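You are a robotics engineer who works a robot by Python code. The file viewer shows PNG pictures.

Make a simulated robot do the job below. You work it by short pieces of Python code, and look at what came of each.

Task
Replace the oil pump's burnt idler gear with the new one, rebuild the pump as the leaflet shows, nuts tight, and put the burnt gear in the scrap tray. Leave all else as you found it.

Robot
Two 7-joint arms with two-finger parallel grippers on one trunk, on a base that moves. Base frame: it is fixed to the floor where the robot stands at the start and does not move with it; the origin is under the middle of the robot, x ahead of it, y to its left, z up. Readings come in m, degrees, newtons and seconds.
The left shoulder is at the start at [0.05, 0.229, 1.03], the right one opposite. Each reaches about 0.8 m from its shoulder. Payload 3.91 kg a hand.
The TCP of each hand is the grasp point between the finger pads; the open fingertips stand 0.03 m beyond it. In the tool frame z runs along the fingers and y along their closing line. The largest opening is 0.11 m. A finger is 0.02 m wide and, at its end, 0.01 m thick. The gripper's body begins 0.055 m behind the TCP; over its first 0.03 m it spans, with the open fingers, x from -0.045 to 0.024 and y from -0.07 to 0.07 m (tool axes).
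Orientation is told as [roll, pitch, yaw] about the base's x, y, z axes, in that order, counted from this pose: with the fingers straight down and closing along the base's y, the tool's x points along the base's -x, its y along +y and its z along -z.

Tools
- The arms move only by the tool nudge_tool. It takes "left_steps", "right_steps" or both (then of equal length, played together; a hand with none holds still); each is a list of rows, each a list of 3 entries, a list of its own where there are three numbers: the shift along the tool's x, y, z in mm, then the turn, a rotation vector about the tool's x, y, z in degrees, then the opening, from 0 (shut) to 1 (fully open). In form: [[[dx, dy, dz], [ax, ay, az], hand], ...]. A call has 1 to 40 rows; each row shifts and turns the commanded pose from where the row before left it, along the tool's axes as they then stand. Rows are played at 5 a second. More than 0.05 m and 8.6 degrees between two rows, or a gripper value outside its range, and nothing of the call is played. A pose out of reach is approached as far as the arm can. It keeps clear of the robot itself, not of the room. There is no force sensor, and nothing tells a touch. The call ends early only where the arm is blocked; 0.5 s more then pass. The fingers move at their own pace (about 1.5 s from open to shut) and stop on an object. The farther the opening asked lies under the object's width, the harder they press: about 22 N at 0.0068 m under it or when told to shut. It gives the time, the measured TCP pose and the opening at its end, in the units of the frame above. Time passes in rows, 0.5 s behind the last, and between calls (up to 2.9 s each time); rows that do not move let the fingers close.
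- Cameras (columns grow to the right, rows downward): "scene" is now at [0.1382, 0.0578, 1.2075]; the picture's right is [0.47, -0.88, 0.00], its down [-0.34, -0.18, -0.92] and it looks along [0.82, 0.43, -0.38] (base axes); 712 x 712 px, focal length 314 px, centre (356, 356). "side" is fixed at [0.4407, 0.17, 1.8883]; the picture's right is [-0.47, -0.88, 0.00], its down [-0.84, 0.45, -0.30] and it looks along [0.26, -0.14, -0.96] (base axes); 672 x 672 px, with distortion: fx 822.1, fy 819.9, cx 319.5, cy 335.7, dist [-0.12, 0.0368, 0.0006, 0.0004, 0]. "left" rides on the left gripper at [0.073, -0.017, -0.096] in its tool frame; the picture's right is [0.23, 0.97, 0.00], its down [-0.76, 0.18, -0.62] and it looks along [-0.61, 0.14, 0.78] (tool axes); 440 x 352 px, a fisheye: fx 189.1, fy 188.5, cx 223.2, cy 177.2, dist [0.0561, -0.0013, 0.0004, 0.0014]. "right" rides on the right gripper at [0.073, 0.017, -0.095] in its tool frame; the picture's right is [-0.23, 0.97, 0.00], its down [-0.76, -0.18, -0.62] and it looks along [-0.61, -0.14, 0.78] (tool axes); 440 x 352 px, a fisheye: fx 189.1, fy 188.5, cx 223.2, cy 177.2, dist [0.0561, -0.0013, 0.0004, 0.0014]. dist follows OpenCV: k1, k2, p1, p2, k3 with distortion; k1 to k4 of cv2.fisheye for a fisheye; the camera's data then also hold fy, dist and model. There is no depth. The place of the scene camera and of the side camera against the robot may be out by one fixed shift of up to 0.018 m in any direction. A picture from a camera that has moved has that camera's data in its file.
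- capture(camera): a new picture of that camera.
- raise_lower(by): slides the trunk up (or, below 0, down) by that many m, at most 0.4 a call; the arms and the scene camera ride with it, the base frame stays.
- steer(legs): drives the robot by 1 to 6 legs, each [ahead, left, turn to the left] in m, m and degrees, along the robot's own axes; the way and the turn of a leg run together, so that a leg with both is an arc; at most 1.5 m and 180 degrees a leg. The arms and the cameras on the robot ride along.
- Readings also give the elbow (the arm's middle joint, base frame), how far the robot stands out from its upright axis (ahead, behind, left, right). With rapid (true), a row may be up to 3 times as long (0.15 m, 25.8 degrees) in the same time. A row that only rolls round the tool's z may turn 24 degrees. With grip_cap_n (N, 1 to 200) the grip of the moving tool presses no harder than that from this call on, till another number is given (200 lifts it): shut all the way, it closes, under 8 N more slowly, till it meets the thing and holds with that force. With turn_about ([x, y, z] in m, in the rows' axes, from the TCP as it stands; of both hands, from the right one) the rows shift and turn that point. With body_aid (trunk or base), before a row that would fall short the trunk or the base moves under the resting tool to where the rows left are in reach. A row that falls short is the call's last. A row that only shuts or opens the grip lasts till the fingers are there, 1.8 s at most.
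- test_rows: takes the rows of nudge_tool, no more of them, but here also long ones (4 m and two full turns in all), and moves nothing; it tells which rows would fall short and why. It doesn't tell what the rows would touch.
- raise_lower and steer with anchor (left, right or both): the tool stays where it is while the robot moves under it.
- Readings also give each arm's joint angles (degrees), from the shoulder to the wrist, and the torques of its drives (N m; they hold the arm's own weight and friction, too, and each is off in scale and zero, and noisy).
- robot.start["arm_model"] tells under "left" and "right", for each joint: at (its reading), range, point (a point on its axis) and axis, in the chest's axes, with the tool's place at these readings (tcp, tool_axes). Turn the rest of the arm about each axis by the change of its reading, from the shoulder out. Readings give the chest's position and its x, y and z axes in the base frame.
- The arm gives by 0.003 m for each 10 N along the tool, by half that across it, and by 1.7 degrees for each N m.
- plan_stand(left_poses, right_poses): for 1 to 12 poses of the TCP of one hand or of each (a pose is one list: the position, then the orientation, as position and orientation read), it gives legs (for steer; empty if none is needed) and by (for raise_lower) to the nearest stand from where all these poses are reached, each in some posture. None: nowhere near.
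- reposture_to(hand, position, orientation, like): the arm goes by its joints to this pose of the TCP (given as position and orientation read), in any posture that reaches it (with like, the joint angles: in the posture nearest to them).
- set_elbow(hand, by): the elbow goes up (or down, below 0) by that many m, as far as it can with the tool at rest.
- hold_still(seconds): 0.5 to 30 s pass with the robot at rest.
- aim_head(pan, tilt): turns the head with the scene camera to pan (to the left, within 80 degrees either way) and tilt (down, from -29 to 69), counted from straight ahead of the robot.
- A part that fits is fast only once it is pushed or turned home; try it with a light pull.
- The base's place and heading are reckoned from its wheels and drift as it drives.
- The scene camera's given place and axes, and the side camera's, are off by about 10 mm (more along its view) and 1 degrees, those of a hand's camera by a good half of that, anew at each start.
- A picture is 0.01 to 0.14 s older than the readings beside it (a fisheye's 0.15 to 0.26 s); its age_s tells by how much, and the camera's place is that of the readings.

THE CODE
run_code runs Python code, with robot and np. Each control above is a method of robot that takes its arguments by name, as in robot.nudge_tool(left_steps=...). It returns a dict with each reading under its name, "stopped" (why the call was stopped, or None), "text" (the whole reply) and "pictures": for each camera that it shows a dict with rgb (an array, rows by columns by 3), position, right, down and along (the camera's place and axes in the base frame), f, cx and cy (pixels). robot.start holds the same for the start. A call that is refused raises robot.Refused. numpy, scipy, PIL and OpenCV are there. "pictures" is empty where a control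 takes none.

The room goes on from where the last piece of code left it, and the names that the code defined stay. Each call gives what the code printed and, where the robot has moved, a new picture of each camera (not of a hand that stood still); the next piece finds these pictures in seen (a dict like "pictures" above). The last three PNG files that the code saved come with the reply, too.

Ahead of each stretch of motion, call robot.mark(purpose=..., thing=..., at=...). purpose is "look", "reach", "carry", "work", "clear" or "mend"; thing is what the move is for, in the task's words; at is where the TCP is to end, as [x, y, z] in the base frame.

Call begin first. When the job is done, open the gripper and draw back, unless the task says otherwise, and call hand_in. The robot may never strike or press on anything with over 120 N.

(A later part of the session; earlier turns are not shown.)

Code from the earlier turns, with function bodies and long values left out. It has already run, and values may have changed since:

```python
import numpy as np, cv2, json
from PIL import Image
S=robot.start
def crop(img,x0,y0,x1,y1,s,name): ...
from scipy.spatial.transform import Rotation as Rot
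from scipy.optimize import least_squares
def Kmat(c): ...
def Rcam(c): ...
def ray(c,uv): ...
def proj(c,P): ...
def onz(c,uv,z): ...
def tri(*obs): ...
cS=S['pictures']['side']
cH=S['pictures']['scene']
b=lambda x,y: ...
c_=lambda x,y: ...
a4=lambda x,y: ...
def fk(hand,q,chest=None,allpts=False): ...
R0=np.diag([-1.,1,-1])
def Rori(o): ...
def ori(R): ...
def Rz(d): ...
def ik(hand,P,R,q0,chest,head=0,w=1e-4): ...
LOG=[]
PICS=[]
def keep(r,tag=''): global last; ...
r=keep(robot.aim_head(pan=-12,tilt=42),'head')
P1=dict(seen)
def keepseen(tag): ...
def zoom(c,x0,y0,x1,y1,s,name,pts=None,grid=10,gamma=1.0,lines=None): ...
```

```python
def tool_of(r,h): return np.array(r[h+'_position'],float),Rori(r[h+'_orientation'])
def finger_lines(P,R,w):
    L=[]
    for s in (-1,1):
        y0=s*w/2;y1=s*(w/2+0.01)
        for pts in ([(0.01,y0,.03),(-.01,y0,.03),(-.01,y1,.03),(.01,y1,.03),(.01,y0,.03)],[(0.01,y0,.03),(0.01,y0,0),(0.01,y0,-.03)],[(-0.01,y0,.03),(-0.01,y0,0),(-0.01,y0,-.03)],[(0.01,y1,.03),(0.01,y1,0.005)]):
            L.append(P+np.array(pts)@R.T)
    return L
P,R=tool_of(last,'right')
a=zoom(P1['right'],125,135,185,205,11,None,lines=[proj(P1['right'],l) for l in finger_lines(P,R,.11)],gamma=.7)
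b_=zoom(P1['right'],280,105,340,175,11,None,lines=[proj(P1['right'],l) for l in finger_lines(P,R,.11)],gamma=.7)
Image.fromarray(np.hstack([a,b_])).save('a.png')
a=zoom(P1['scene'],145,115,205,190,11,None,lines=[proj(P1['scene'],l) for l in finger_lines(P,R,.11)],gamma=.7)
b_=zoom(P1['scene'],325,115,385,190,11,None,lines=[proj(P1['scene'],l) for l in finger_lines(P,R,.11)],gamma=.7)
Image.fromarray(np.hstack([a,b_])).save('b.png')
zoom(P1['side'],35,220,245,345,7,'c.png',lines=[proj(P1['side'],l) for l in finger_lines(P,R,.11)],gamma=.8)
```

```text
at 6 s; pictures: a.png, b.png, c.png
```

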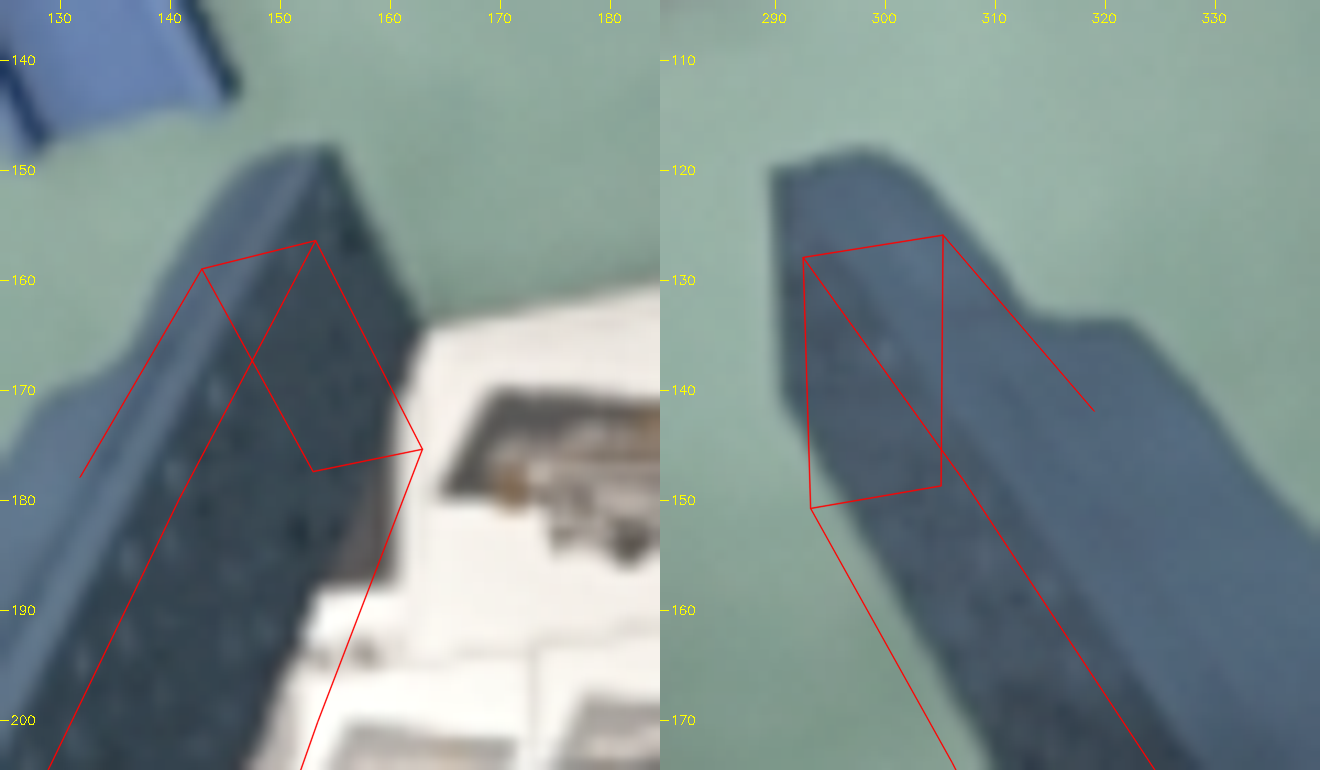

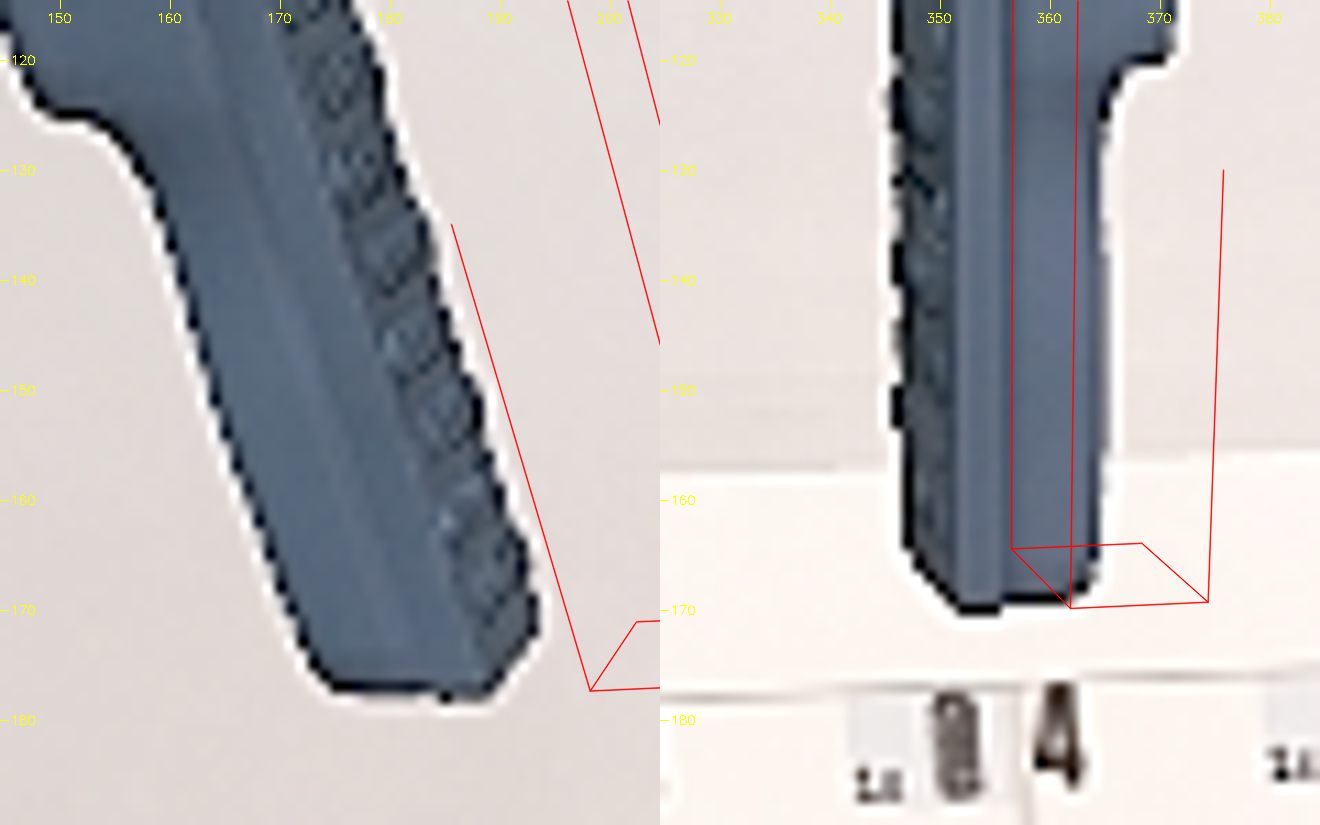

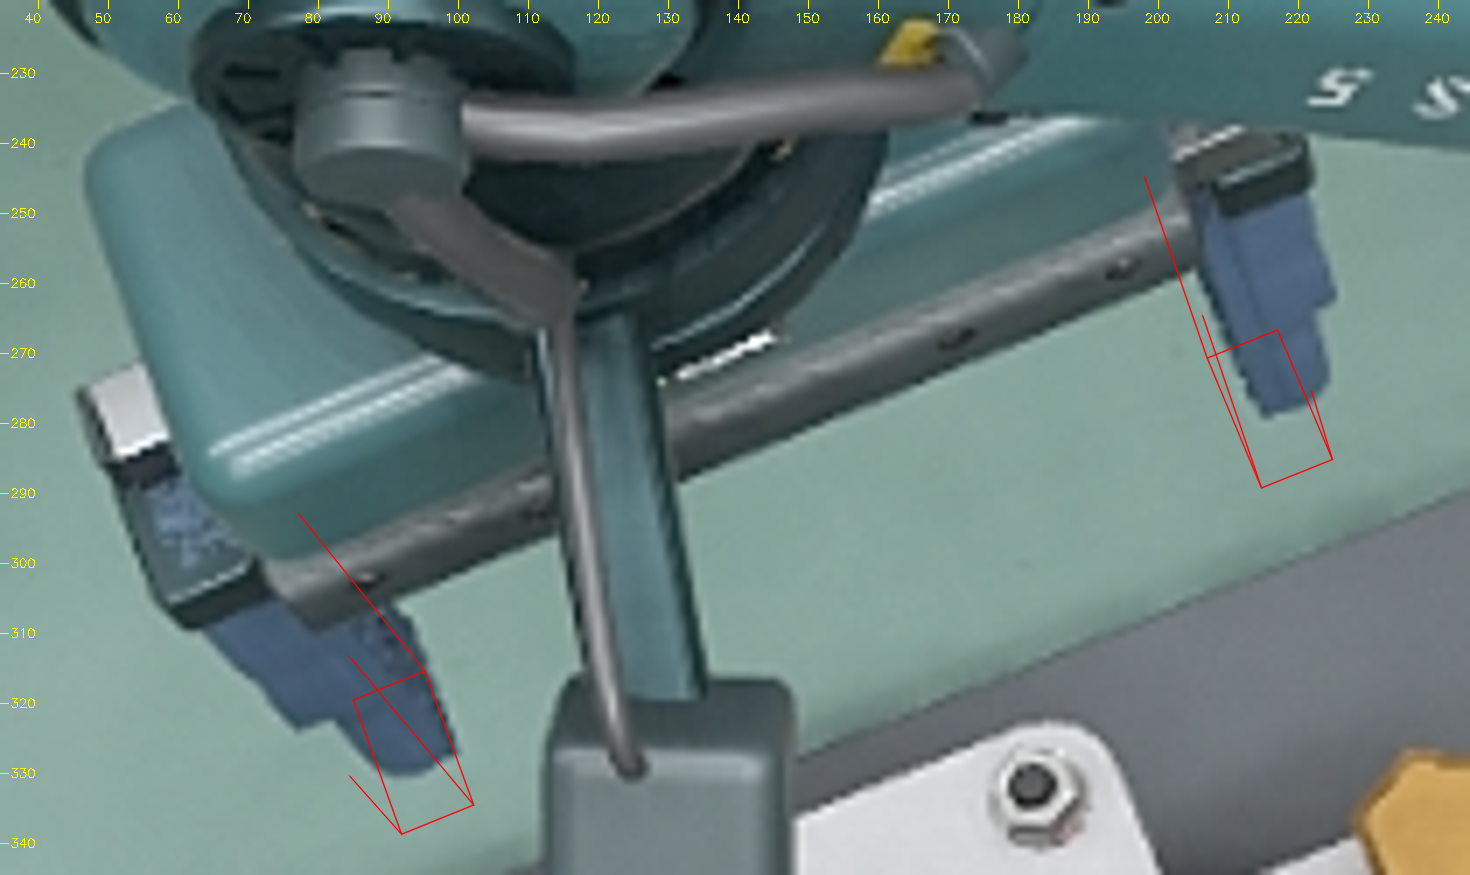

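```python
def Z(x0,y0,s): return lambda X,Y:(x0+(X+.5)/s-.5,y0+(Y+.5)/s-.5)
VIEWS={}  # name -> dict(c, mount, obs{pt:uv}, tool(optional))
def addview(name,c,mount,obs,r=None,sig=0.4): VIEWS[name]=dict(c=c,mount=mount,obs=dict(obs),r=r,sig=sig)
z=Z(50,270,5); z2=Z(330,70,4)
addview('side0',cS,'side',{'sNL':z(318,967),'sNR':z(1240,591),'sFR':z(1038,114),'sFL':z(141,471),'clamp':z(590,790),'nNL':z(390,668),'nNR':z(744,524),'nFR':z(661,311),'nFL':z(313,451),'shaft':z(420,473),'idl':z(604,463),'cap':z(950,340),
 'pNL':z(297,1021),'pNR':z(1294,612),'pFR':z(1060,67),'pFL':z(94,455),'hole':z2(245,1017),'gear':z2(461,893),'mFL':z2(84,958),'mNL':z2(272,1376),'mFR':z2(1206,503)},r=last)
z=Z(180,340,6); z2=Z(435,285,5.5)
addview('scene1',P1['scene'],'scene',{'sNL':z(100,882),'sNR':z(1313,672),'sFR':z(1165,216),'sFL':z(200,349),'clamp':z(503,717),'nNL':z(294,407),'nNR':z(768,338),'nFR':z(749,141),'shaft':z(398,130),'cap':z(1053,255),
 'pNL':z(38,943),'pNR':z(1374,706),'pFR':z(1193,186),'pFL':z(164,328),'hole':z2(303,709),'gear':z2(618,556),'mFL':z2(92,617),'mNL':z2(385,1164),'mFR':z2(1391,415),
 'F+n':(189.1,178.2),'F+f':(193.7,171.8),'F-n':(351.6,170.4),'F-f':(346.6,164.6)},r=last)
VIEWS['side0']['obs'].update({'F+n':(99.7,327.4),'F-n':(215.3,279.3)})
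z=Z(155,25,9); z2=Z(10,35,8)
addview('right1',P1['right'],'right',{'sNL':z(1144,146),'sNR':z(148,347),'sFR':z(298,830),'sFL':z(1197,668),'clamp':z(835,240),'nNL':z(1019,372),'nNR':z(591,445),'nFR':z(645,698),'nFL':z(1051,632),'shaft':z(945,561),'idl':z(738,545),'cap':z(346,617),
 'hole':z2(895,469),'gear':z2(651,588),'mFL':z2(1052,545),'mNL':z2(877,88),'mFR':z2(280,872),
 'F-n':(154.8,147.8),'F-f':(163.2,164.1),'F+n':(289.7,119.8),'F+f':(290.7,140.9)},r=last)
z=Z(35,60,9)
addview('left1',P1['left'],'left',{'sNL':z(1039,233),'sNR':z(97,154),'sFR':z(183,659),'clamp':z(650,259),'nNL':z(580,534),'nNR':z(203,482),'nFR':z(251,736),'nFL':z(607,802),'shaft':z(350,762),'cap':z(78,540)},r=last)
z=Z(340,240,4.5)
addview('scene0',cH,'scene0',{'pNL':z(55,703),'pNR':z(632,900),'pFR':z(718,720),'cap':z(570,628),'nNL':z(232,530),'nNR':z(415,577),'nFR':z(460,533),'clamp':z(245,705),'hole':z(1046,950),'gear':z(1343,926),'mFL':z(932,858),'sNL':z(84,693),'sNR':z(612,873),'sFR':z(693,720)},sig=0.6)
def corr(c,m):
    R=Rcam(c); d=dict(c); d['position']=np.array(c['position'])+R.T@m[:3]
    R2=(R.T@Rot.from_rotvec(m[3:6]).as_matrix()).T
    d['right'],d['down'],d['along']=R2; return d
PRI={'side':(.015,1.2),'scene':(.013,1.2),'scene0':(.02,1.5),'right':(.005,.8),'left':(.005,.8)}
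PT={}; MT={k:np.zeros(6) for k in PRI}; VC={}; EX={'padx':0.009,'tipz':0.03}
GROUPS=[['sNL','sNR','sFR','sFL'],['pNL','pNR','pFR','pFL'],['nNL','nNR','nFR','nFL'],['mFL','mNL','mFR','hole']]
def fpt(name,r,ex,hand='right'):
    P,R=tool_of(r,hand); w=r[hand+'_gripper_width']
    return P+R@np.array([ex[0]*(1 if name[2]=='n' else -1),(w/2)*(1 if name[1]=='+' else -1),ex[1]])
def BA(verbose=True,vs=(0.0004,0.08)):
    names=sorted({p for v in VIEWS.values() for p in v['obs'] if p[0]!='F'})
    names=[p for p in names if sum(p in v['obs'] for v in VIEWS.values())>=2]
    for p in names:
        if p not in PT: PT[p]=tri(*[(corr(v['c'],MT[v['mount']]),v['obs'][p]) for v in VIEWS.values() if p in v['obs']])[0]
    mk=list(MT); vk=[k for k,v in VIEWS.items() if v['mount'] in('right','left')]
    x0=np.r_[np.concatenate([MT[k] for k in mk]),np.concatenate([VC.get(k,np.zeros(6)) for k in vk]),np.concatenate([PT[p] for p in names]),EX['padx'],EX['tipz']]
    def un(x):
        i=0;M={};V={};Q={}
        for k in mk: M[k]=x[i:i+6];i+=6
        for k in vk: V[k]=x[i:i+6];i+=6
        for p in names: Q[p]=x[i:i+3];i+=3
        return M,V,Q,x[i:]
    def res(x,rep=False):
        M,V,Q,ex=un(x); out=[]
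        for k,v in VIEWS.items():
            c=corr(v['c'],M[v['mount']]+V.get(k,0))
            ps=[p for p in v['obs'] if p in Q or p[0]=='F']
            if not ps: continue
            X=np.array([Q[p] if p in Q else fpt(p,v['r'],ex) for p in ps])
            e=proj(c,X)-np.array([v['obs'][p] for p in ps])
            if rep: print(k,'rms %.2f'%np.sqrt((e**2).mean()),{p:np.round(q,1).tolist() for p,q in zip(ps,e) if np.abs(q).max()>0.8})
            out.append(e.ravel()/v['sig'])
        for k in mk: out.append(M[k][:3]/PRI[k][0]); out.append(M[k][3:]/np.radians(PRI[k][1]))
        for k in vk: out.append(V[k][:3]/vs[0]); out.append(V[k][3:]/np.radians(vs[1]))
        for g in GROUPS:
            zs=np.array([Q[p][2] for p in g if p in Q]); out.append((zs-zs.mean())/0.0002)
        out.append([(ex[0]-.009)/.001,(ex[1]-.03)/.0007])
        return np.concatenate(out)
    s=least_squares(res,x0,loss='soft_l1',f_scale=2,x_scale=1e-3)
    M,V,Q,ex=un(s.x); MT.update(M); VC.update(V); PT.update(Q); EX['padx'],EX['tipz']=ex
    sd=np.sqrt(np.diag(np.linalg.inv(s.jac.T@s.jac))); _,_,SQ,_=un(sd)
    if verbose:
        res(s.x,True)
        for k in mk: print(k,M[k][:3]*1000,np.degrees(M[k][3:]))
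        for p in names: print(p,Q[p],SQ[p]*1000)
        print(ex)
BA()
```

```text
side0 rms 0.15 {}
scene1 rms 0.16 {}
right1 rms 0.24 {}
left1 rms 0.19 {}
scene0 rms 0.34 {'mFL': [-0.8, 0.4]}
side [-3.6503 -7.6113 23.3925] [-1.1754 -0.0414  0.4522]
scene [  8.1877 -13.9354  17.5684] [-0.5498 -0.0987 -0.1278]
scene0 [ 15.3482 -18.2938  24.7102] [-0.6742 -0.4445  0.0254]
right [ 0.9761  7.5137 -3.9591] [-0.3044 -0.0882 -0.224 ]
left [-6.4428  1.6336  5.3404] [0.0389 0.4868 0.2031]
cap [0.7311 0.1253 0.945 ] [1.4651 0.6391 1.4654]
clamp [0.6879 0.2511 0.8944] [1.568  0.6125 1.7178]
gear [ 0.6679 -0.1187  0.9293] [1.6984 1.4314 1.6759]
hole [ 0.6748 -0.051   0.8864] [1.8013 1.1911 1.7154]
idl [0.7378 0.2093 0.9638] [2.587  0.6399 8.111 ]
mFL [ 0.7162 -0.016   0.8863] [1.8886 1.1083 1.7149]
mFR [ 0.6771 -0.4233  0.8863] [2.4714 2.8517 1.7203]
mNL [ 0.5719 -0.0014  0.8863] [1.5857 1.0376 1.7201]
nFL [0.7725 0.2672 0.9634] [1.4296 0.6426 1.2304]
nFR [0.764  0.1818 0.9634] [1.419  0.5534 1.2236]
nNL [0.7181 0.2728 0.9634] [1.2595 0.5487 1.2214]
nNR [0.7097 0.1873 0.9634] [1.2379 0.4864 1.2217]
pFL [0.8278 0.3261 0.8795] [2.2541 1.0055 1.7484]
pFR [0.8026 0.0652 0.8795] [2.1681 1.0054 1.7458]
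pNL [0.6744 0.3403 0.8795] [1.6449 0.8983 1.7449]
pNR [0.6487 0.08   0.8795] [1.5957 0.8166 1.7425]
sFL [0.8177 0.3171 0.8803] [2.1501 0.9439 1.6829]
sFR [0.7936 0.076  0.8803] [2.0572 0.9497 1.6786]
sNL [0.6836 0.33   0.8803] [1.6135 0.8091 1.6759]
sNR [0.6597 0.0892 0.8803] [1.6037 0.7779 1.6772]
shaft [0.7428 0.2443 1.0028] [1.1569 0.4709 1.19  ]
[0.0091 0.0301]
at 6 s; pictures: none, as the robot has not moved
```

```python
def cal(c,mount): return corr(c,MT[mount])
def ortho(c,ctr,half,n=600,gamma=1.0,marks=None,circ=None,tick=5,lines=None):
    # top view: up = +x, left = +y
    t=np.linspace(half,-half,n); X,Y=np.meshgrid(t,t,indexing='ij')
    Pw=np.stack([ctr[0]+X,ctr[1]+Y,np.full_like(X,ctr[2])],-1).reshape(-1,3)
    uv=proj(c,Pw).reshape(n,n,2).astype(np.float32)
    im=cv2.remap(np.ascontiguousarray(c['rgb']),uv[...,0],uv[...,1],cv2.INTER_CUBIC)
    if gamma!=1: im=(255*(im/255.)**gamma).astype(np.uint8)
    s=(n-1)/(2*half); f=lambda p:np.array([(half-(p[1]-ctr[1]))*s,(half-(p[0]-ctr[0]))*s])
    k=int(half*1000//tick)
    for i in range(-k,k+1):
        a=int(round((half-i*tick/1000)*s)); cv2.line(im,(a,0),(a,7),(255,255,0),1); cv2.line(im,(0,a),(7,a),(255,255,0),1)
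        cv2.putText(im,str(i*tick),(a-9,19),0,.36,(255,255,0),1); cv2.putText(im,str(i*tick),(9,a+4),0,.36,(255,255,0),1)
    cv2.drawMarker(im,(n//2,n//2),(255,0,0),cv2.MARKER_CROSS,11,1)
    for p in (marks or []): cv2.drawMarker(im,tuple(np.round(f(p)).astype(int).tolist()),(255,0,255),cv2.MARKER_CROSS,9,1)
    for r_ in (circ or []): cv2.circle(im,(int((n-1)*8),int((n-1)*8)),int(r_*s*16),(255,0,0),1,cv2.LINE_AA,4)
    for L in (lines or []): cv2.polylines(im,[np.round(np.array([f(p) for p in L])*16).astype(np.int32)],False,(255,0,0),1,cv2.LINE_AA,4)
    return im
def save(ims,name,cols=3):
    rows=[]
    for i in range(0,len(ims),cols):
        r_=ims[i:i+cols]; r_=r_+[np.zeros_like(r_[0])]*((cols-len(r_)) if len(ims)>cols else 0); rows.append(np.hstack(r_))
    Image.fromarray(np.vstack(rows)).save(name)
def hexa(ctr,af,ang):
    # ang: direction of a flat's normal (deg, base frame)
    return [np.array(ctr)+af/2/np.cos(np.pi/6)*np.array([np.cos(a),np.sin(a),0]) for a in np.radians(ang+30+60*np.arange(7))]
sd0=cal(cS,'side'); sc1=cal(P1['scene'],'scene'); rt1=cal(P1['right'],'right')
save([ortho(sd0,PT[k],0.015,480) for k in ['shaft','nNL','nNR','nFR','nFL']]+[ortho(sc1,PT['shaft'],0.015,480)],'a.png')
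def vline(c,xy,z0,z1,r,n=40):
    return [proj(c,[[xy[0]+r*np.cos(a),xy[1]+r*np.sin(a),z] for a in np.linspace(0,2*np.pi,n)]) for z in (z0,z1)]
def front(c,ctr,halfw,halfh,az=0,s=12000,gamma=1):
    # view on a vertical plane through ctr, seen along azimuth az
    u=np.array([np.sin(np.radians(az)),-np.cos(np.radians(az)),0]); W=int(2*halfw*s);H=int(2*halfh*s)
    U,V=np.meshgrid(np.linspace(-halfw,halfw,W),np.linspace(halfh,-halfh,H))
    Pw=np.array(ctr)+U[...,None]*u+V[...,None]*np.array([0,0,1.])
    uv=proj(c,Pw.reshape(-1,3)).reshape(H,W,2).astype(np.float32)
    im=cv2.remap(np.ascontiguousarray(c['rgb']),uv[...,0],uv[...,1],cv2.INTER_CUBIC)
    if gamma!=1: im=(255*(im/255.)**gamma).astype(np.uint8)
    for zz in range(int(np.ceil((ctr[2]-halfh)*200)),int((ctr[2]+halfh)*200)+1):
        a=int((ctr[2]+halfh-zz/200)*s); cv2.line(im,(0,a),(10,a),(255,255,0),1); cv2.line(im,(W//2-4,a),(W//2+4,a),(255,0,0),1);cv2.putText(im,str(zz*5),(12,a+4),0,.4,(255,255,0),1)
    for i in range(-int(halfw*200),int(halfw*200)+1):
        a=int((halfw+i/200)*s); cv2.line(im,(a,0),(a,8),(255,255,0),1); cv2.putText(im,str(i*5),(a-8,20),0,.36,(255,255,0),1)
    return im
sc0=cal(cH,'scene0')
save([front(sc0,[*PT['shaft'][:2],0.975],0.035,0.04,az=17,s=11000,gamma=.7),front(sc1,[*PT['shaft'][:2],0.975],0.035,0.04,az=6,s=11000,gamma=.7)],'b.png')
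save([ortho(sd0,[*PT['shaft'][:2],0.981],0.035,700,gamma=.8),ortho(sd0,[*PT['gear'][:2],0.911],0.035,700)],'c.png')
```

```text
at 6 s; pictures: a.png, b.png, c.png
```

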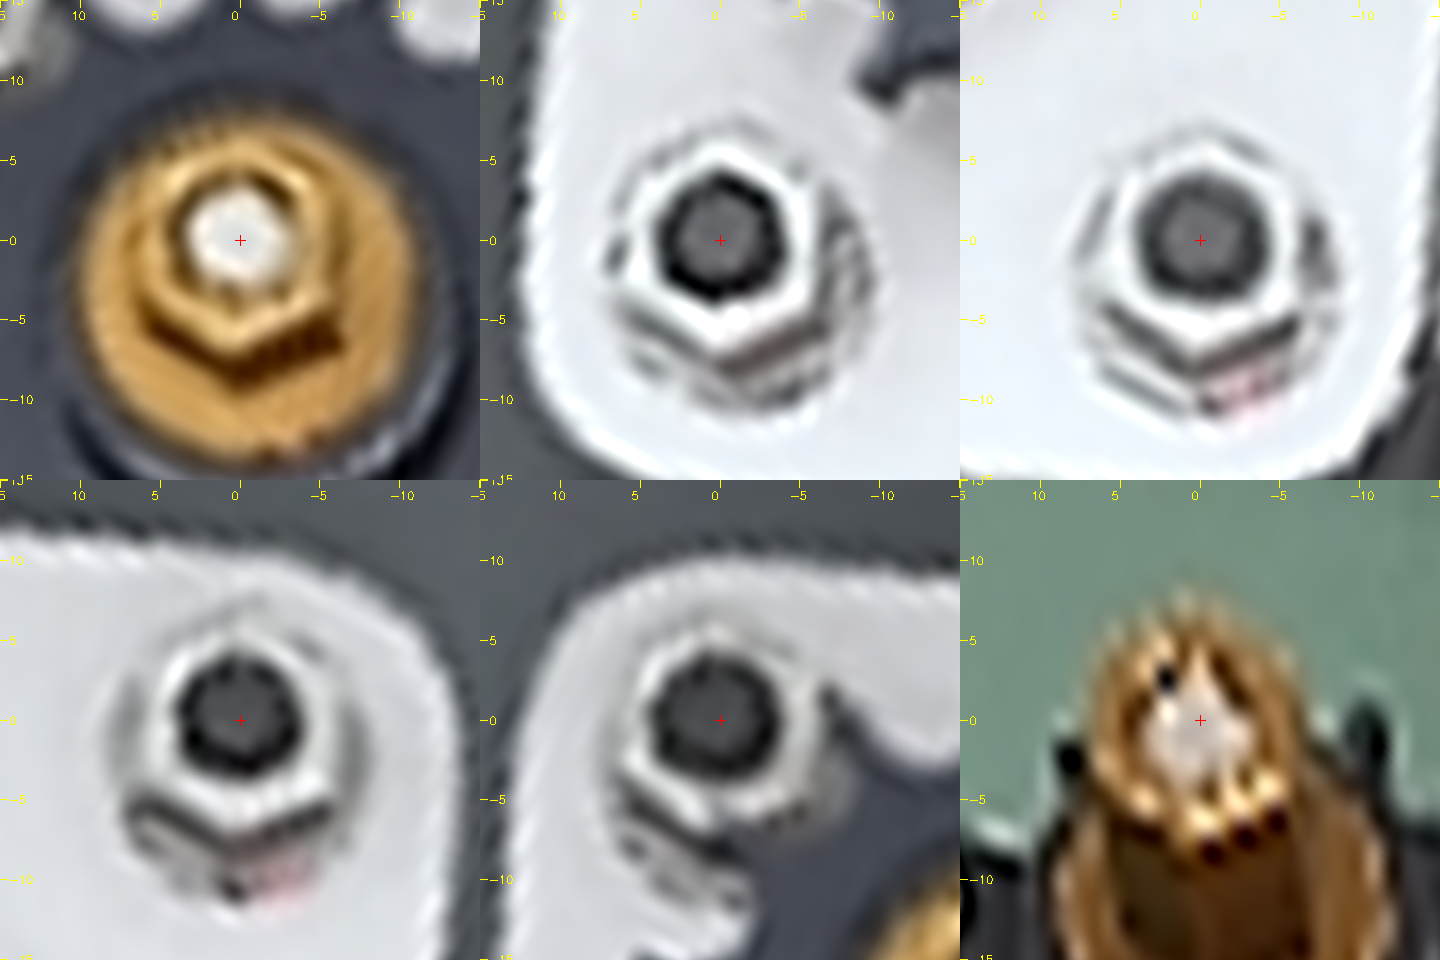

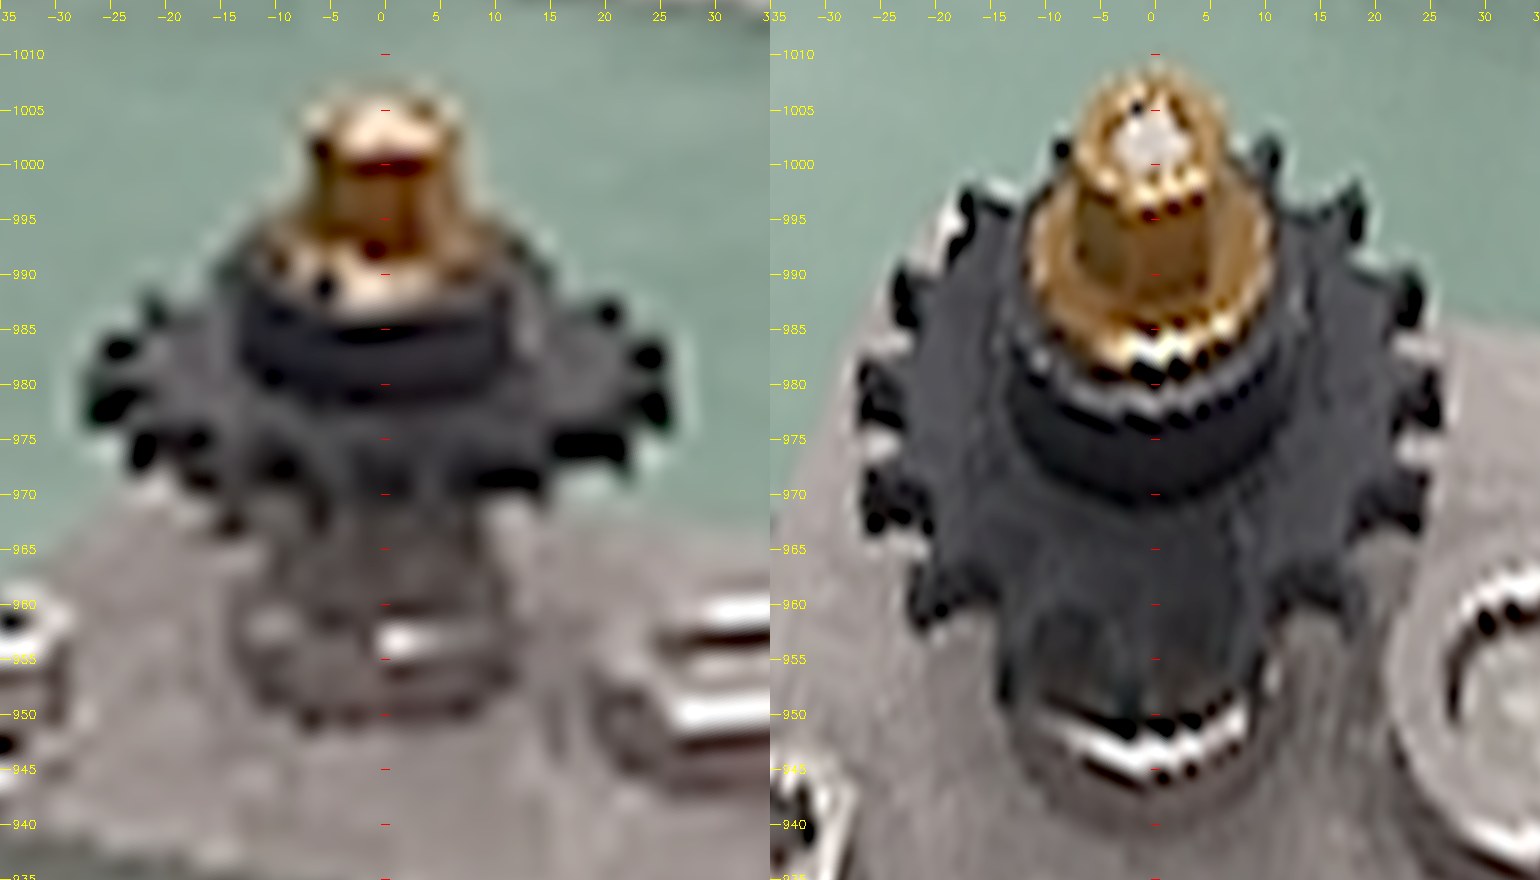

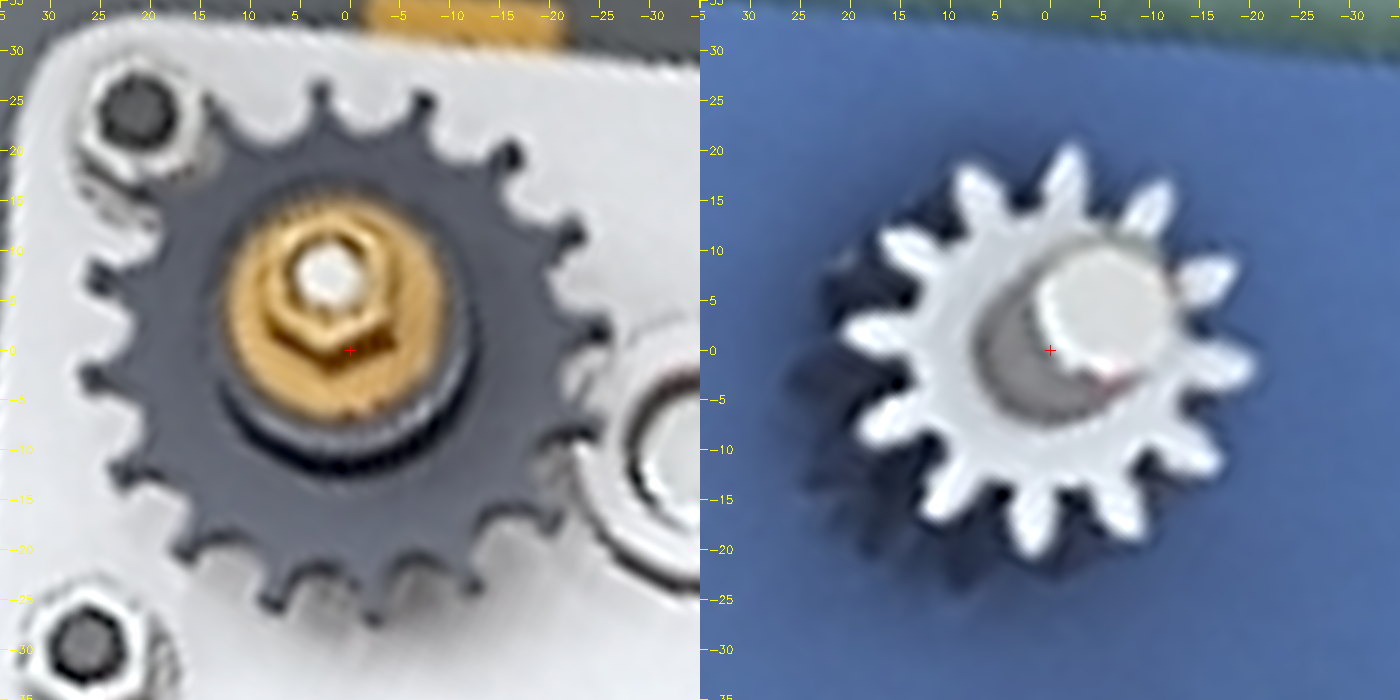

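```python
CMD={}
for h in ('left','right'):
    P,R=tool_of(last,h); CMD[h]=dict(P=P.copy(),R=R.copy(),g=1.0)
CMD['right']['P']=np.array([0.7323,0.185,1.2123]); CMD['right']['R']=Rori([0.07,0,-4.65]); CMD['right']['yaw']=-4.65
def seg_rows(st,P1,yaw1,g1,vmax=0.04,rmax=23.5,ease=True,n=None,tilt=(0,0)):
    # straight move of a downward tool; st is advanced
    P0=st['P'].copy(); y0=st['yaw']; g0=st['g']; P1=np.array(P1,float)
    d=np.linalg.norm(P1-P0); a=abs(yaw1-y0)
    if n is None:
        n=max(1,int(np.ceil(max(d/vmax,a/rmax)-1e-9)))
        if ease and n>=2: n+=1
    w=np.ones(n)
    if ease and n>=3: w[0]=w[-1]=0.5
    s=np.cumsum(w)/w.sum(); rows=[]
    for t in s:
        rows.append(row_to(st,P0+(P1-P0)*t,Rori([tilt[0],tilt[1],0]) if False else Rz(y0+(yaw1-y0)*t)@R0,g1))
    st['yaw']=yaw1
    return rows
def row_to(st,P,R,g):
    dp=st['R'].T@(np.array(P)-st['P'])*1000; rv=np.degrees(Rot.from_matrix(st['R'].T@R).as_rotvec())
    rv[np.abs(rv)<1e-7]=0
    st['P']=np.array(P,float); st['R']=R.copy(); st['g']=g
    return [dp.tolist(),rv.tolist(),float(g)]
import copy
def W(mm): return float(np.clip(mm/110,0,1))
def status(r,h='right'):
    P,R=tool_of(r,h); st=CMD[h]
    e=np.degrees(Rot.from_matrix(R@st['R'].T).as_rotvec())
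    s='t%.1f %s P%s err_mm%s err_deg%s w%.1f q%s'%(r['time_s'],h[0],np.round(P,4),np.round((P-st['P'])*1000,1),np.round(e,1),r[h+'_gripper_width']*1000,np.round(r[h+'_joint angles']).astype(int))
    c=r.get('pictures',{}).get(h)
    if r['stopped']: s+=' STOPPED: '+str(r['stopped'])
    print(s)
def go(wps,tag='',quiet=False,**kw):
    st=copy.deepcopy(CMD['right']); rows=[]
    for w in wps:
        w=dict(w); P=w.pop('P',st['P']); y=w.pop('yaw',st['yaw']); g=w.pop('g',st['g'])
        rows+=seg_rows(st,P,y,g,**w)
    assert len(rows)<=40,len(rows)
    r=robot.nudge_tool(right_steps=rows,**kw); CMD['right']=st
    keep(r,tag); LOG[-1][1]['cmd']=copy.deepcopy(st)
    if not quiet or r['stopped']: status(r)
    return r
SH=PT['shaft'].copy()
robot.mark(purpose='reach',thing='flange nut',at=[SH[0],SH[1],1.0235])
r=go([dict(P=[SH[0],SH[1]-0.01,1.13],yaw=-90,g=W(80))],'A1'); A1=r
print(r['text']); print(r['pictures'].keys())
```

```text
Traceback (most recent call last):
  File "code11", line 46, in <module>
    r=go([dict(P=[SH[0],SH[1]-0.01,1.13],yaw=-90,g=W(80))],'A1'); A1=r
  File "code11", line 40, in go
    r=robot.nudge_tool(right_steps=rows,**kw); CMD['right']=st
Refused: row 1 steps farther than a row can; nothing moved
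at 6 s; pictures: scene, side
```

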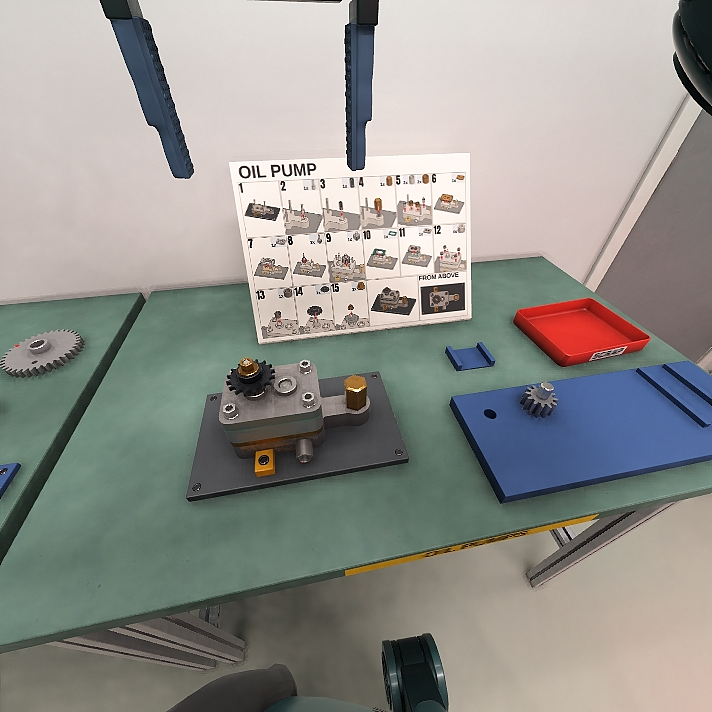

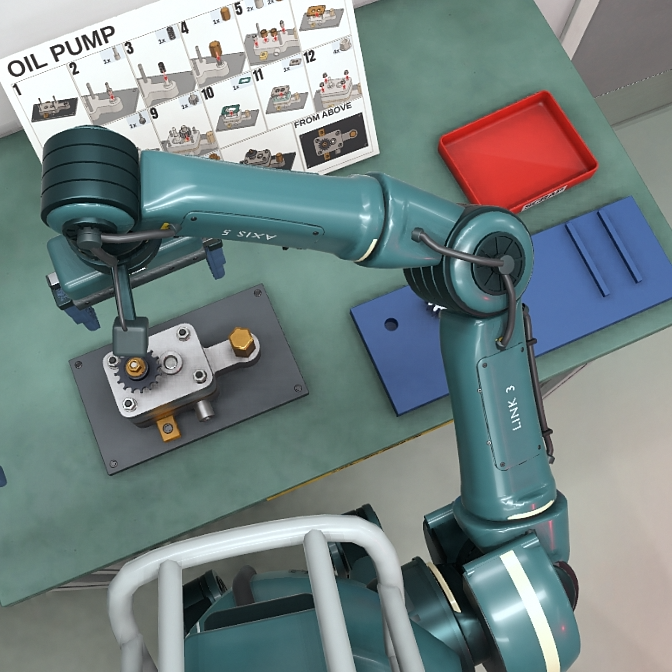

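```python
CMD['right']['R']=Rori([0,0,-4.65])
try:
    r=go([dict(P=[SH[0],SH[1]-0.01,1.13],yaw=-90,g=W(80))],'A1'); ROLLMOVE=True
except robot.Refused as e:
    print(e); ROLLMOVE=False
    r=go([dict(P=[SH[0],SH[1]-0.01,1.13],yaw=-90,g=W(80),rmax=8.5)],'A1')
A1=r
print(ROLLMOVE,r['text']); print(r['pictures'].keys())
```

```text
row 1 steps farther than a row can; nothing moved
t8.6 r P[0.7427 0.235  1.1301] err_mm[-0.1  0.7  0.1] err_deg[-0.1  0.3  0.1] w80.1 q[ 132    6 -106   78  -47   91  -30]
False time_s: 8.6
left_position: [0.6788, 0.462, 1.1211]
left_orientation: [0.0, 0.0, -4.6]
left_gripper_width: 0.1098
left_joint angles: [-14.8, 132.3, 41.1, 116.0, -45.1, 88.0, -133.8]
left_joint torques: [8.18, 6.01, 3.02, -4.05, -0.03, -0.1, -0.07]
left_elbow: [0.4753, 0.683, 1.3089]
right_position: [0.7427, 0.235, 1.1301]
right_orientation: [-0.3, -0.1, -89.9]
right_gripper_width: 0.0801
right_joint angles: [132.3, 6.5, -106.5, 77.9, -46.8, 90.6, -29.5]
right_joint torques: [8.35, 3.27, 4.12, -3.22, 0.05, -0.05, -0.02]
right_elbow: [0.5844, -0.0213, 1.3031]
right joints allow a turn about the tool's z of: [230.0, -150.0]
trunk travel left (down, up): [-0.32, 0.183]
robot x, y, heading: [0.3203, 0.2446, -4.3]
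stands out: [0.48, 0.295, 0.523, 0.31]
chest position: [0.3212, 0.248, 1.1003]
chest axes: [[0.9968, -0.0795, -0.0001], [0.0795, 0.9968, 0.0], [0.0001, 0.0, 1.0]]
head pan, tilt: [-12.0, 41.9]
dict_keys([])
at 9 s; pictures: scene, right, side
```

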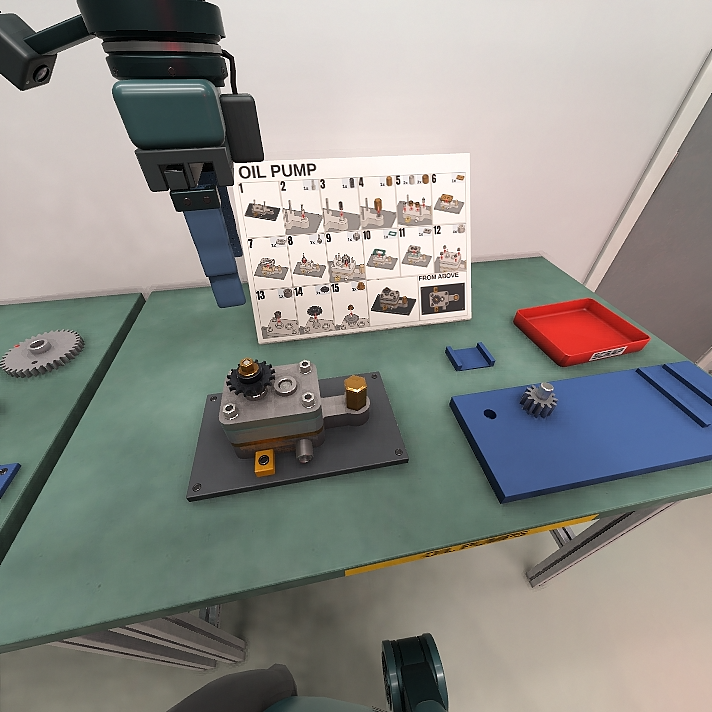

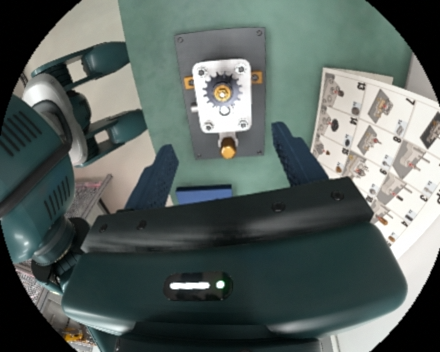

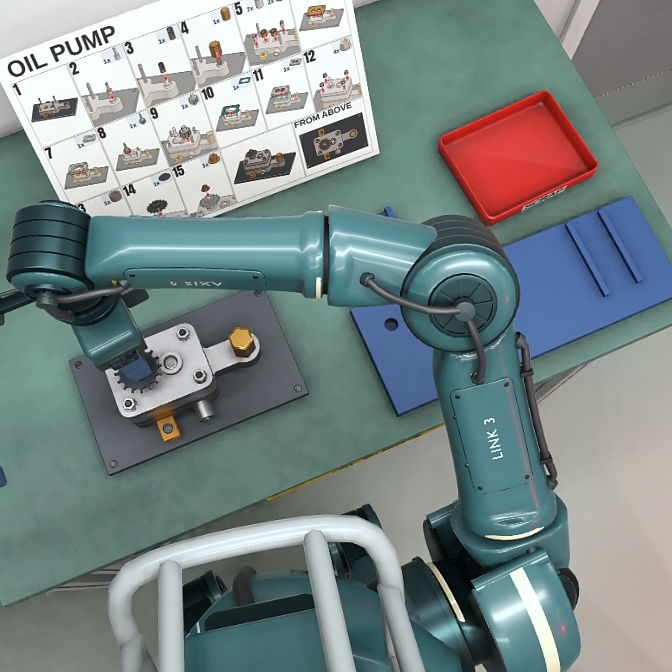

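```python
def snap(tag,cams=('right','scene','side')):
    out={}
    for k in cams:
        r=robot.capture(camera=k); out[k]=r['pictures'][k]
    out['r']={a:b for a,b in last.items() if a!='pictures'}; out['cmd']=copy.deepcopy(CMD); SN[tag]=out
    return out
SN={}
_seg=seg_rows
def seg_rows(st,P1,yaw1,g1,vmax=0.04,rmax=None,**k):
    if rmax is None: rmax=23.5 if np.linalg.norm(np.array(P1)-st['P'])<1e-9 else 8.5
    return _seg(st,P1,yaw1,g1,vmax,rmax,**k)
snap('A1')
r=go([dict(P=[SH[0],SH[1]-0.003,1.08],yaw=-170,g=W(55))],'A2'); snap('A2')
r=go([dict(P=[SH[0],SH[1],1.048],yaw=-245.7,g=W(30))],'A3'); snap('A3')
print(r['text'])
for t in ('A1','A2','A3'):
    s=SN[t]; P,R=tool_of(s['r'],'right'); c=s['right']; print(t,R.T@(c['position']-P),(Rcam(c)@R).ravel())
```

```text
t11.2 r P[0.7431 0.2425 1.0804] err_mm[0.3 1.2 0.4] err_deg[0.  0.  0.1] w55.0 q[ 139    1 -123   83  -35   76   44]
t13.7 r P[0.7415 0.2455 1.0476] err_mm[-1.3  1.2 -0.4] err_deg[ 0.1  0.  -0.1] w30.0 q[ 142   -3 -130   86  -29   68  117]
time_s: 13.7
left_position: [0.6788, 0.462, 1.1212]
left_orientation: [0.0, 0.0, -4.6]
left_gripper_width: 0.1098
left_joint angles: [-14.8, 132.3, 41.2, 115.9, -45.0, 88.1, -133.8]
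left_joint torques: [8.97, 6.9, 3.04, -4.02, -0.02, -0.07, -0.05]
left_elbow: [0.4756, 0.6859, 1.3088]
right_position: [0.7415, 0.2455, 1.0476]
right_orientation: [0.0, -0.1, 114.2]
right_gripper_width: 0.03
right_joint angles: [141.7, -2.9, -130.5, 86.1, -28.7, 67.7, 116.6]
right_joint torques: [8.32, 4.38, 2.49, -4.2, 0.12, 0.14, 0.03]
right_elbow: [0.5581, 0.03, 1.3362]
right joints allow a turn about the tool's z of: [70.0, -310.0]
trunk travel left (down, up): [-0.32, 0.183]
robot x, y, heading: [0.3203, 0.2446, -4.3]
stands out: [0.482, 0.295, 0.523, 0.295]
chest position: [0.3211, 0.248, 1.0997]
chest axes: [[0.9968, -0.0795, 0.0], [0.0795, 0.9968, 0.0], [0.0, 0.0, 1.0]]
head pan, tilt: [-12.0, 41.9]
A1 [ 0.0738  0.017  -0.0961] [-0.2263  0.9741  0.0001 -0.7608 -0.1767 -0.6245 -0.6082 -0.1414  0.7811]
A2 [ 0.0729  0.0167 -0.094 ] [-0.2269  0.9739 -0.0028 -0.7603 -0.1789 -0.6245 -0.6087 -0.1395  0.781 ]
A3 [ 0.0742  0.0168 -0.0942] [-0.2275  0.9738 -0.0007 -0.7623 -0.1785 -0.6221 -0.6059 -0.141   0.7829]
at 14 s; pictures: scene, right, side
```

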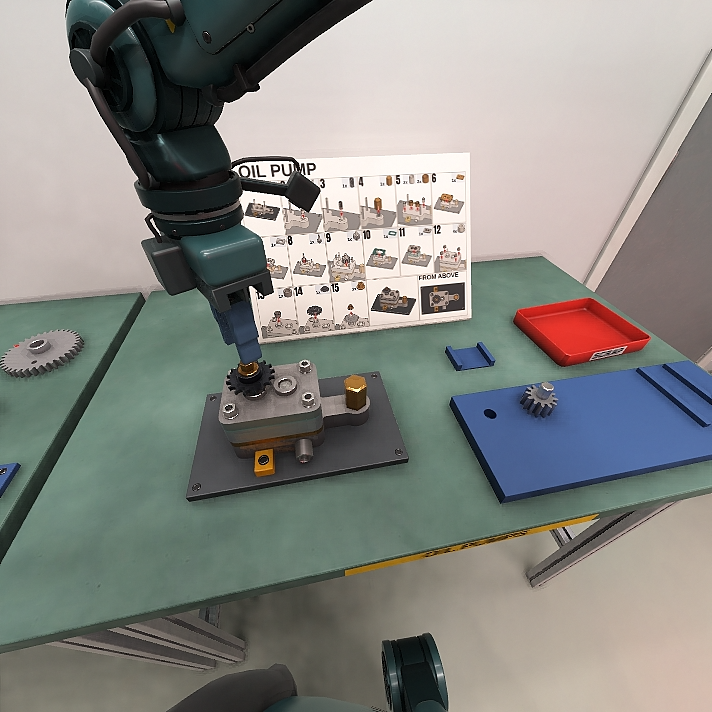

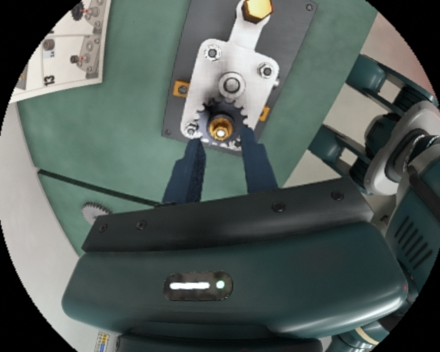

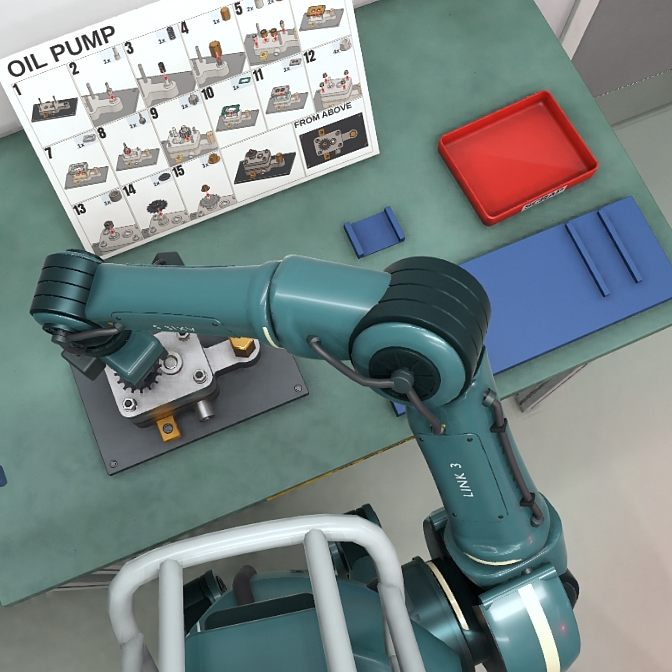

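```python
smp=[(S,S['pictures']['right']),(VIEWS['right1']['r'],P1['right'])]+[(SN[t]['r'],SN[t]['right']) for t in ('A1','A2','A3')]
offs=[];Rs=[]
for r_,c in smp:
    P,R=tool_of(r_,'right'); offs.append(R.T@(c['position']-P)); Rs.append(R.T@Rcam(c).T)
MOFF=np.mean(offs,0); MROT=Rot.from_matrix(Rs).mean().as_matrix(); print(MOFF,np.std(offs,0)*1000,MROT.T)
def camtool(c):
    R=Rcam(c).T@MROT.T; return np.array(c['position'])-R@MOFF,R
def fkw(r,h='right'):
    p,R=fk(h,np.array(r[h+'_joint angles'])); C=np.array(r['chest axes']).T
    return np.array(r['chest position'])+C@p,C@R
for t in ('A1','A2','A3'):
    s=SN[t]; P,R=camtool(s['right']); st=s['cmd']['right']; Pf,Rf=fkw(s['r'])
    print(t,(P-st['P'])*1000,np.degrees(Rot.from_matrix(R@st['R'].T).as_rotvec()),'fk',(Pf-st['P'])*1000,np.degrees(Rot.from_matrix(Rf@st['R'].T).as_rotvec()))
def showpts(c,mount,names,half=9,s=14,cols=6,name='a.png',gamma=1):
    cc=cal(c,mount); ims=[];org={}
    for p in names:
        uv=proj(cc,PT[p])[0]; x0=int(round(uv[0]))-half; y0=int(round(uv[1]))-half
        if x0<0 or y0<0 or x0+2*half>c['rgb'].shape[1] or y0+2*half>c['rgb'].shape[0]: continue
        im=zoom(c,x0,y0,x0+2*half,y0+2*half,s,None,pts=[uv],grid=0,gamma=gamma); cv2.putText(im,p,(3,14),0,.5,(255,255,0),1); ims.append(im); org[p]=(x0,y0,len(ims)-1)
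    save(ims,name,cols); return org
zoom(SN['A1']['right'],155,20,295,170,9,'a.png')
zoom(SN['A2']['right'],130,0,330,170,7.5,'b.png')
zoom(SN['A3']['right'],155,0,325,175,7.5,'c.png')
```

```text
[ 0.0737  0.0173 -0.095 ] [0.5978 0.5716 0.8824] [[-0.2268  0.9739 -0.0003]
 [-0.7614 -0.1775 -0.6235]
 [-0.6073 -0.1412  0.7818]]
A1 [-0.3617  0.6699  1.3193] [-0.165   0.3402  0.1264] fk [0.2028 0.6804 0.3968] [-0.1334  0.2615  0.1401]
A2 [-0.6944  1.3733 -0.4979] [-0.1401  0.0828  0.0935] fk [ 0.8546  0.906  -0.6281] [-0.0973  0.1126  0.0324]
A3 [-0.6082  0.7985 -1.304 ] [-0.0136  0.0431 -0.142 ] fk [ 0.6202  0.6779 -1.2358] [ 0.0957  0.0091 -0.1741]
at 14 s; pictures: a.png, b.png, c.png
```

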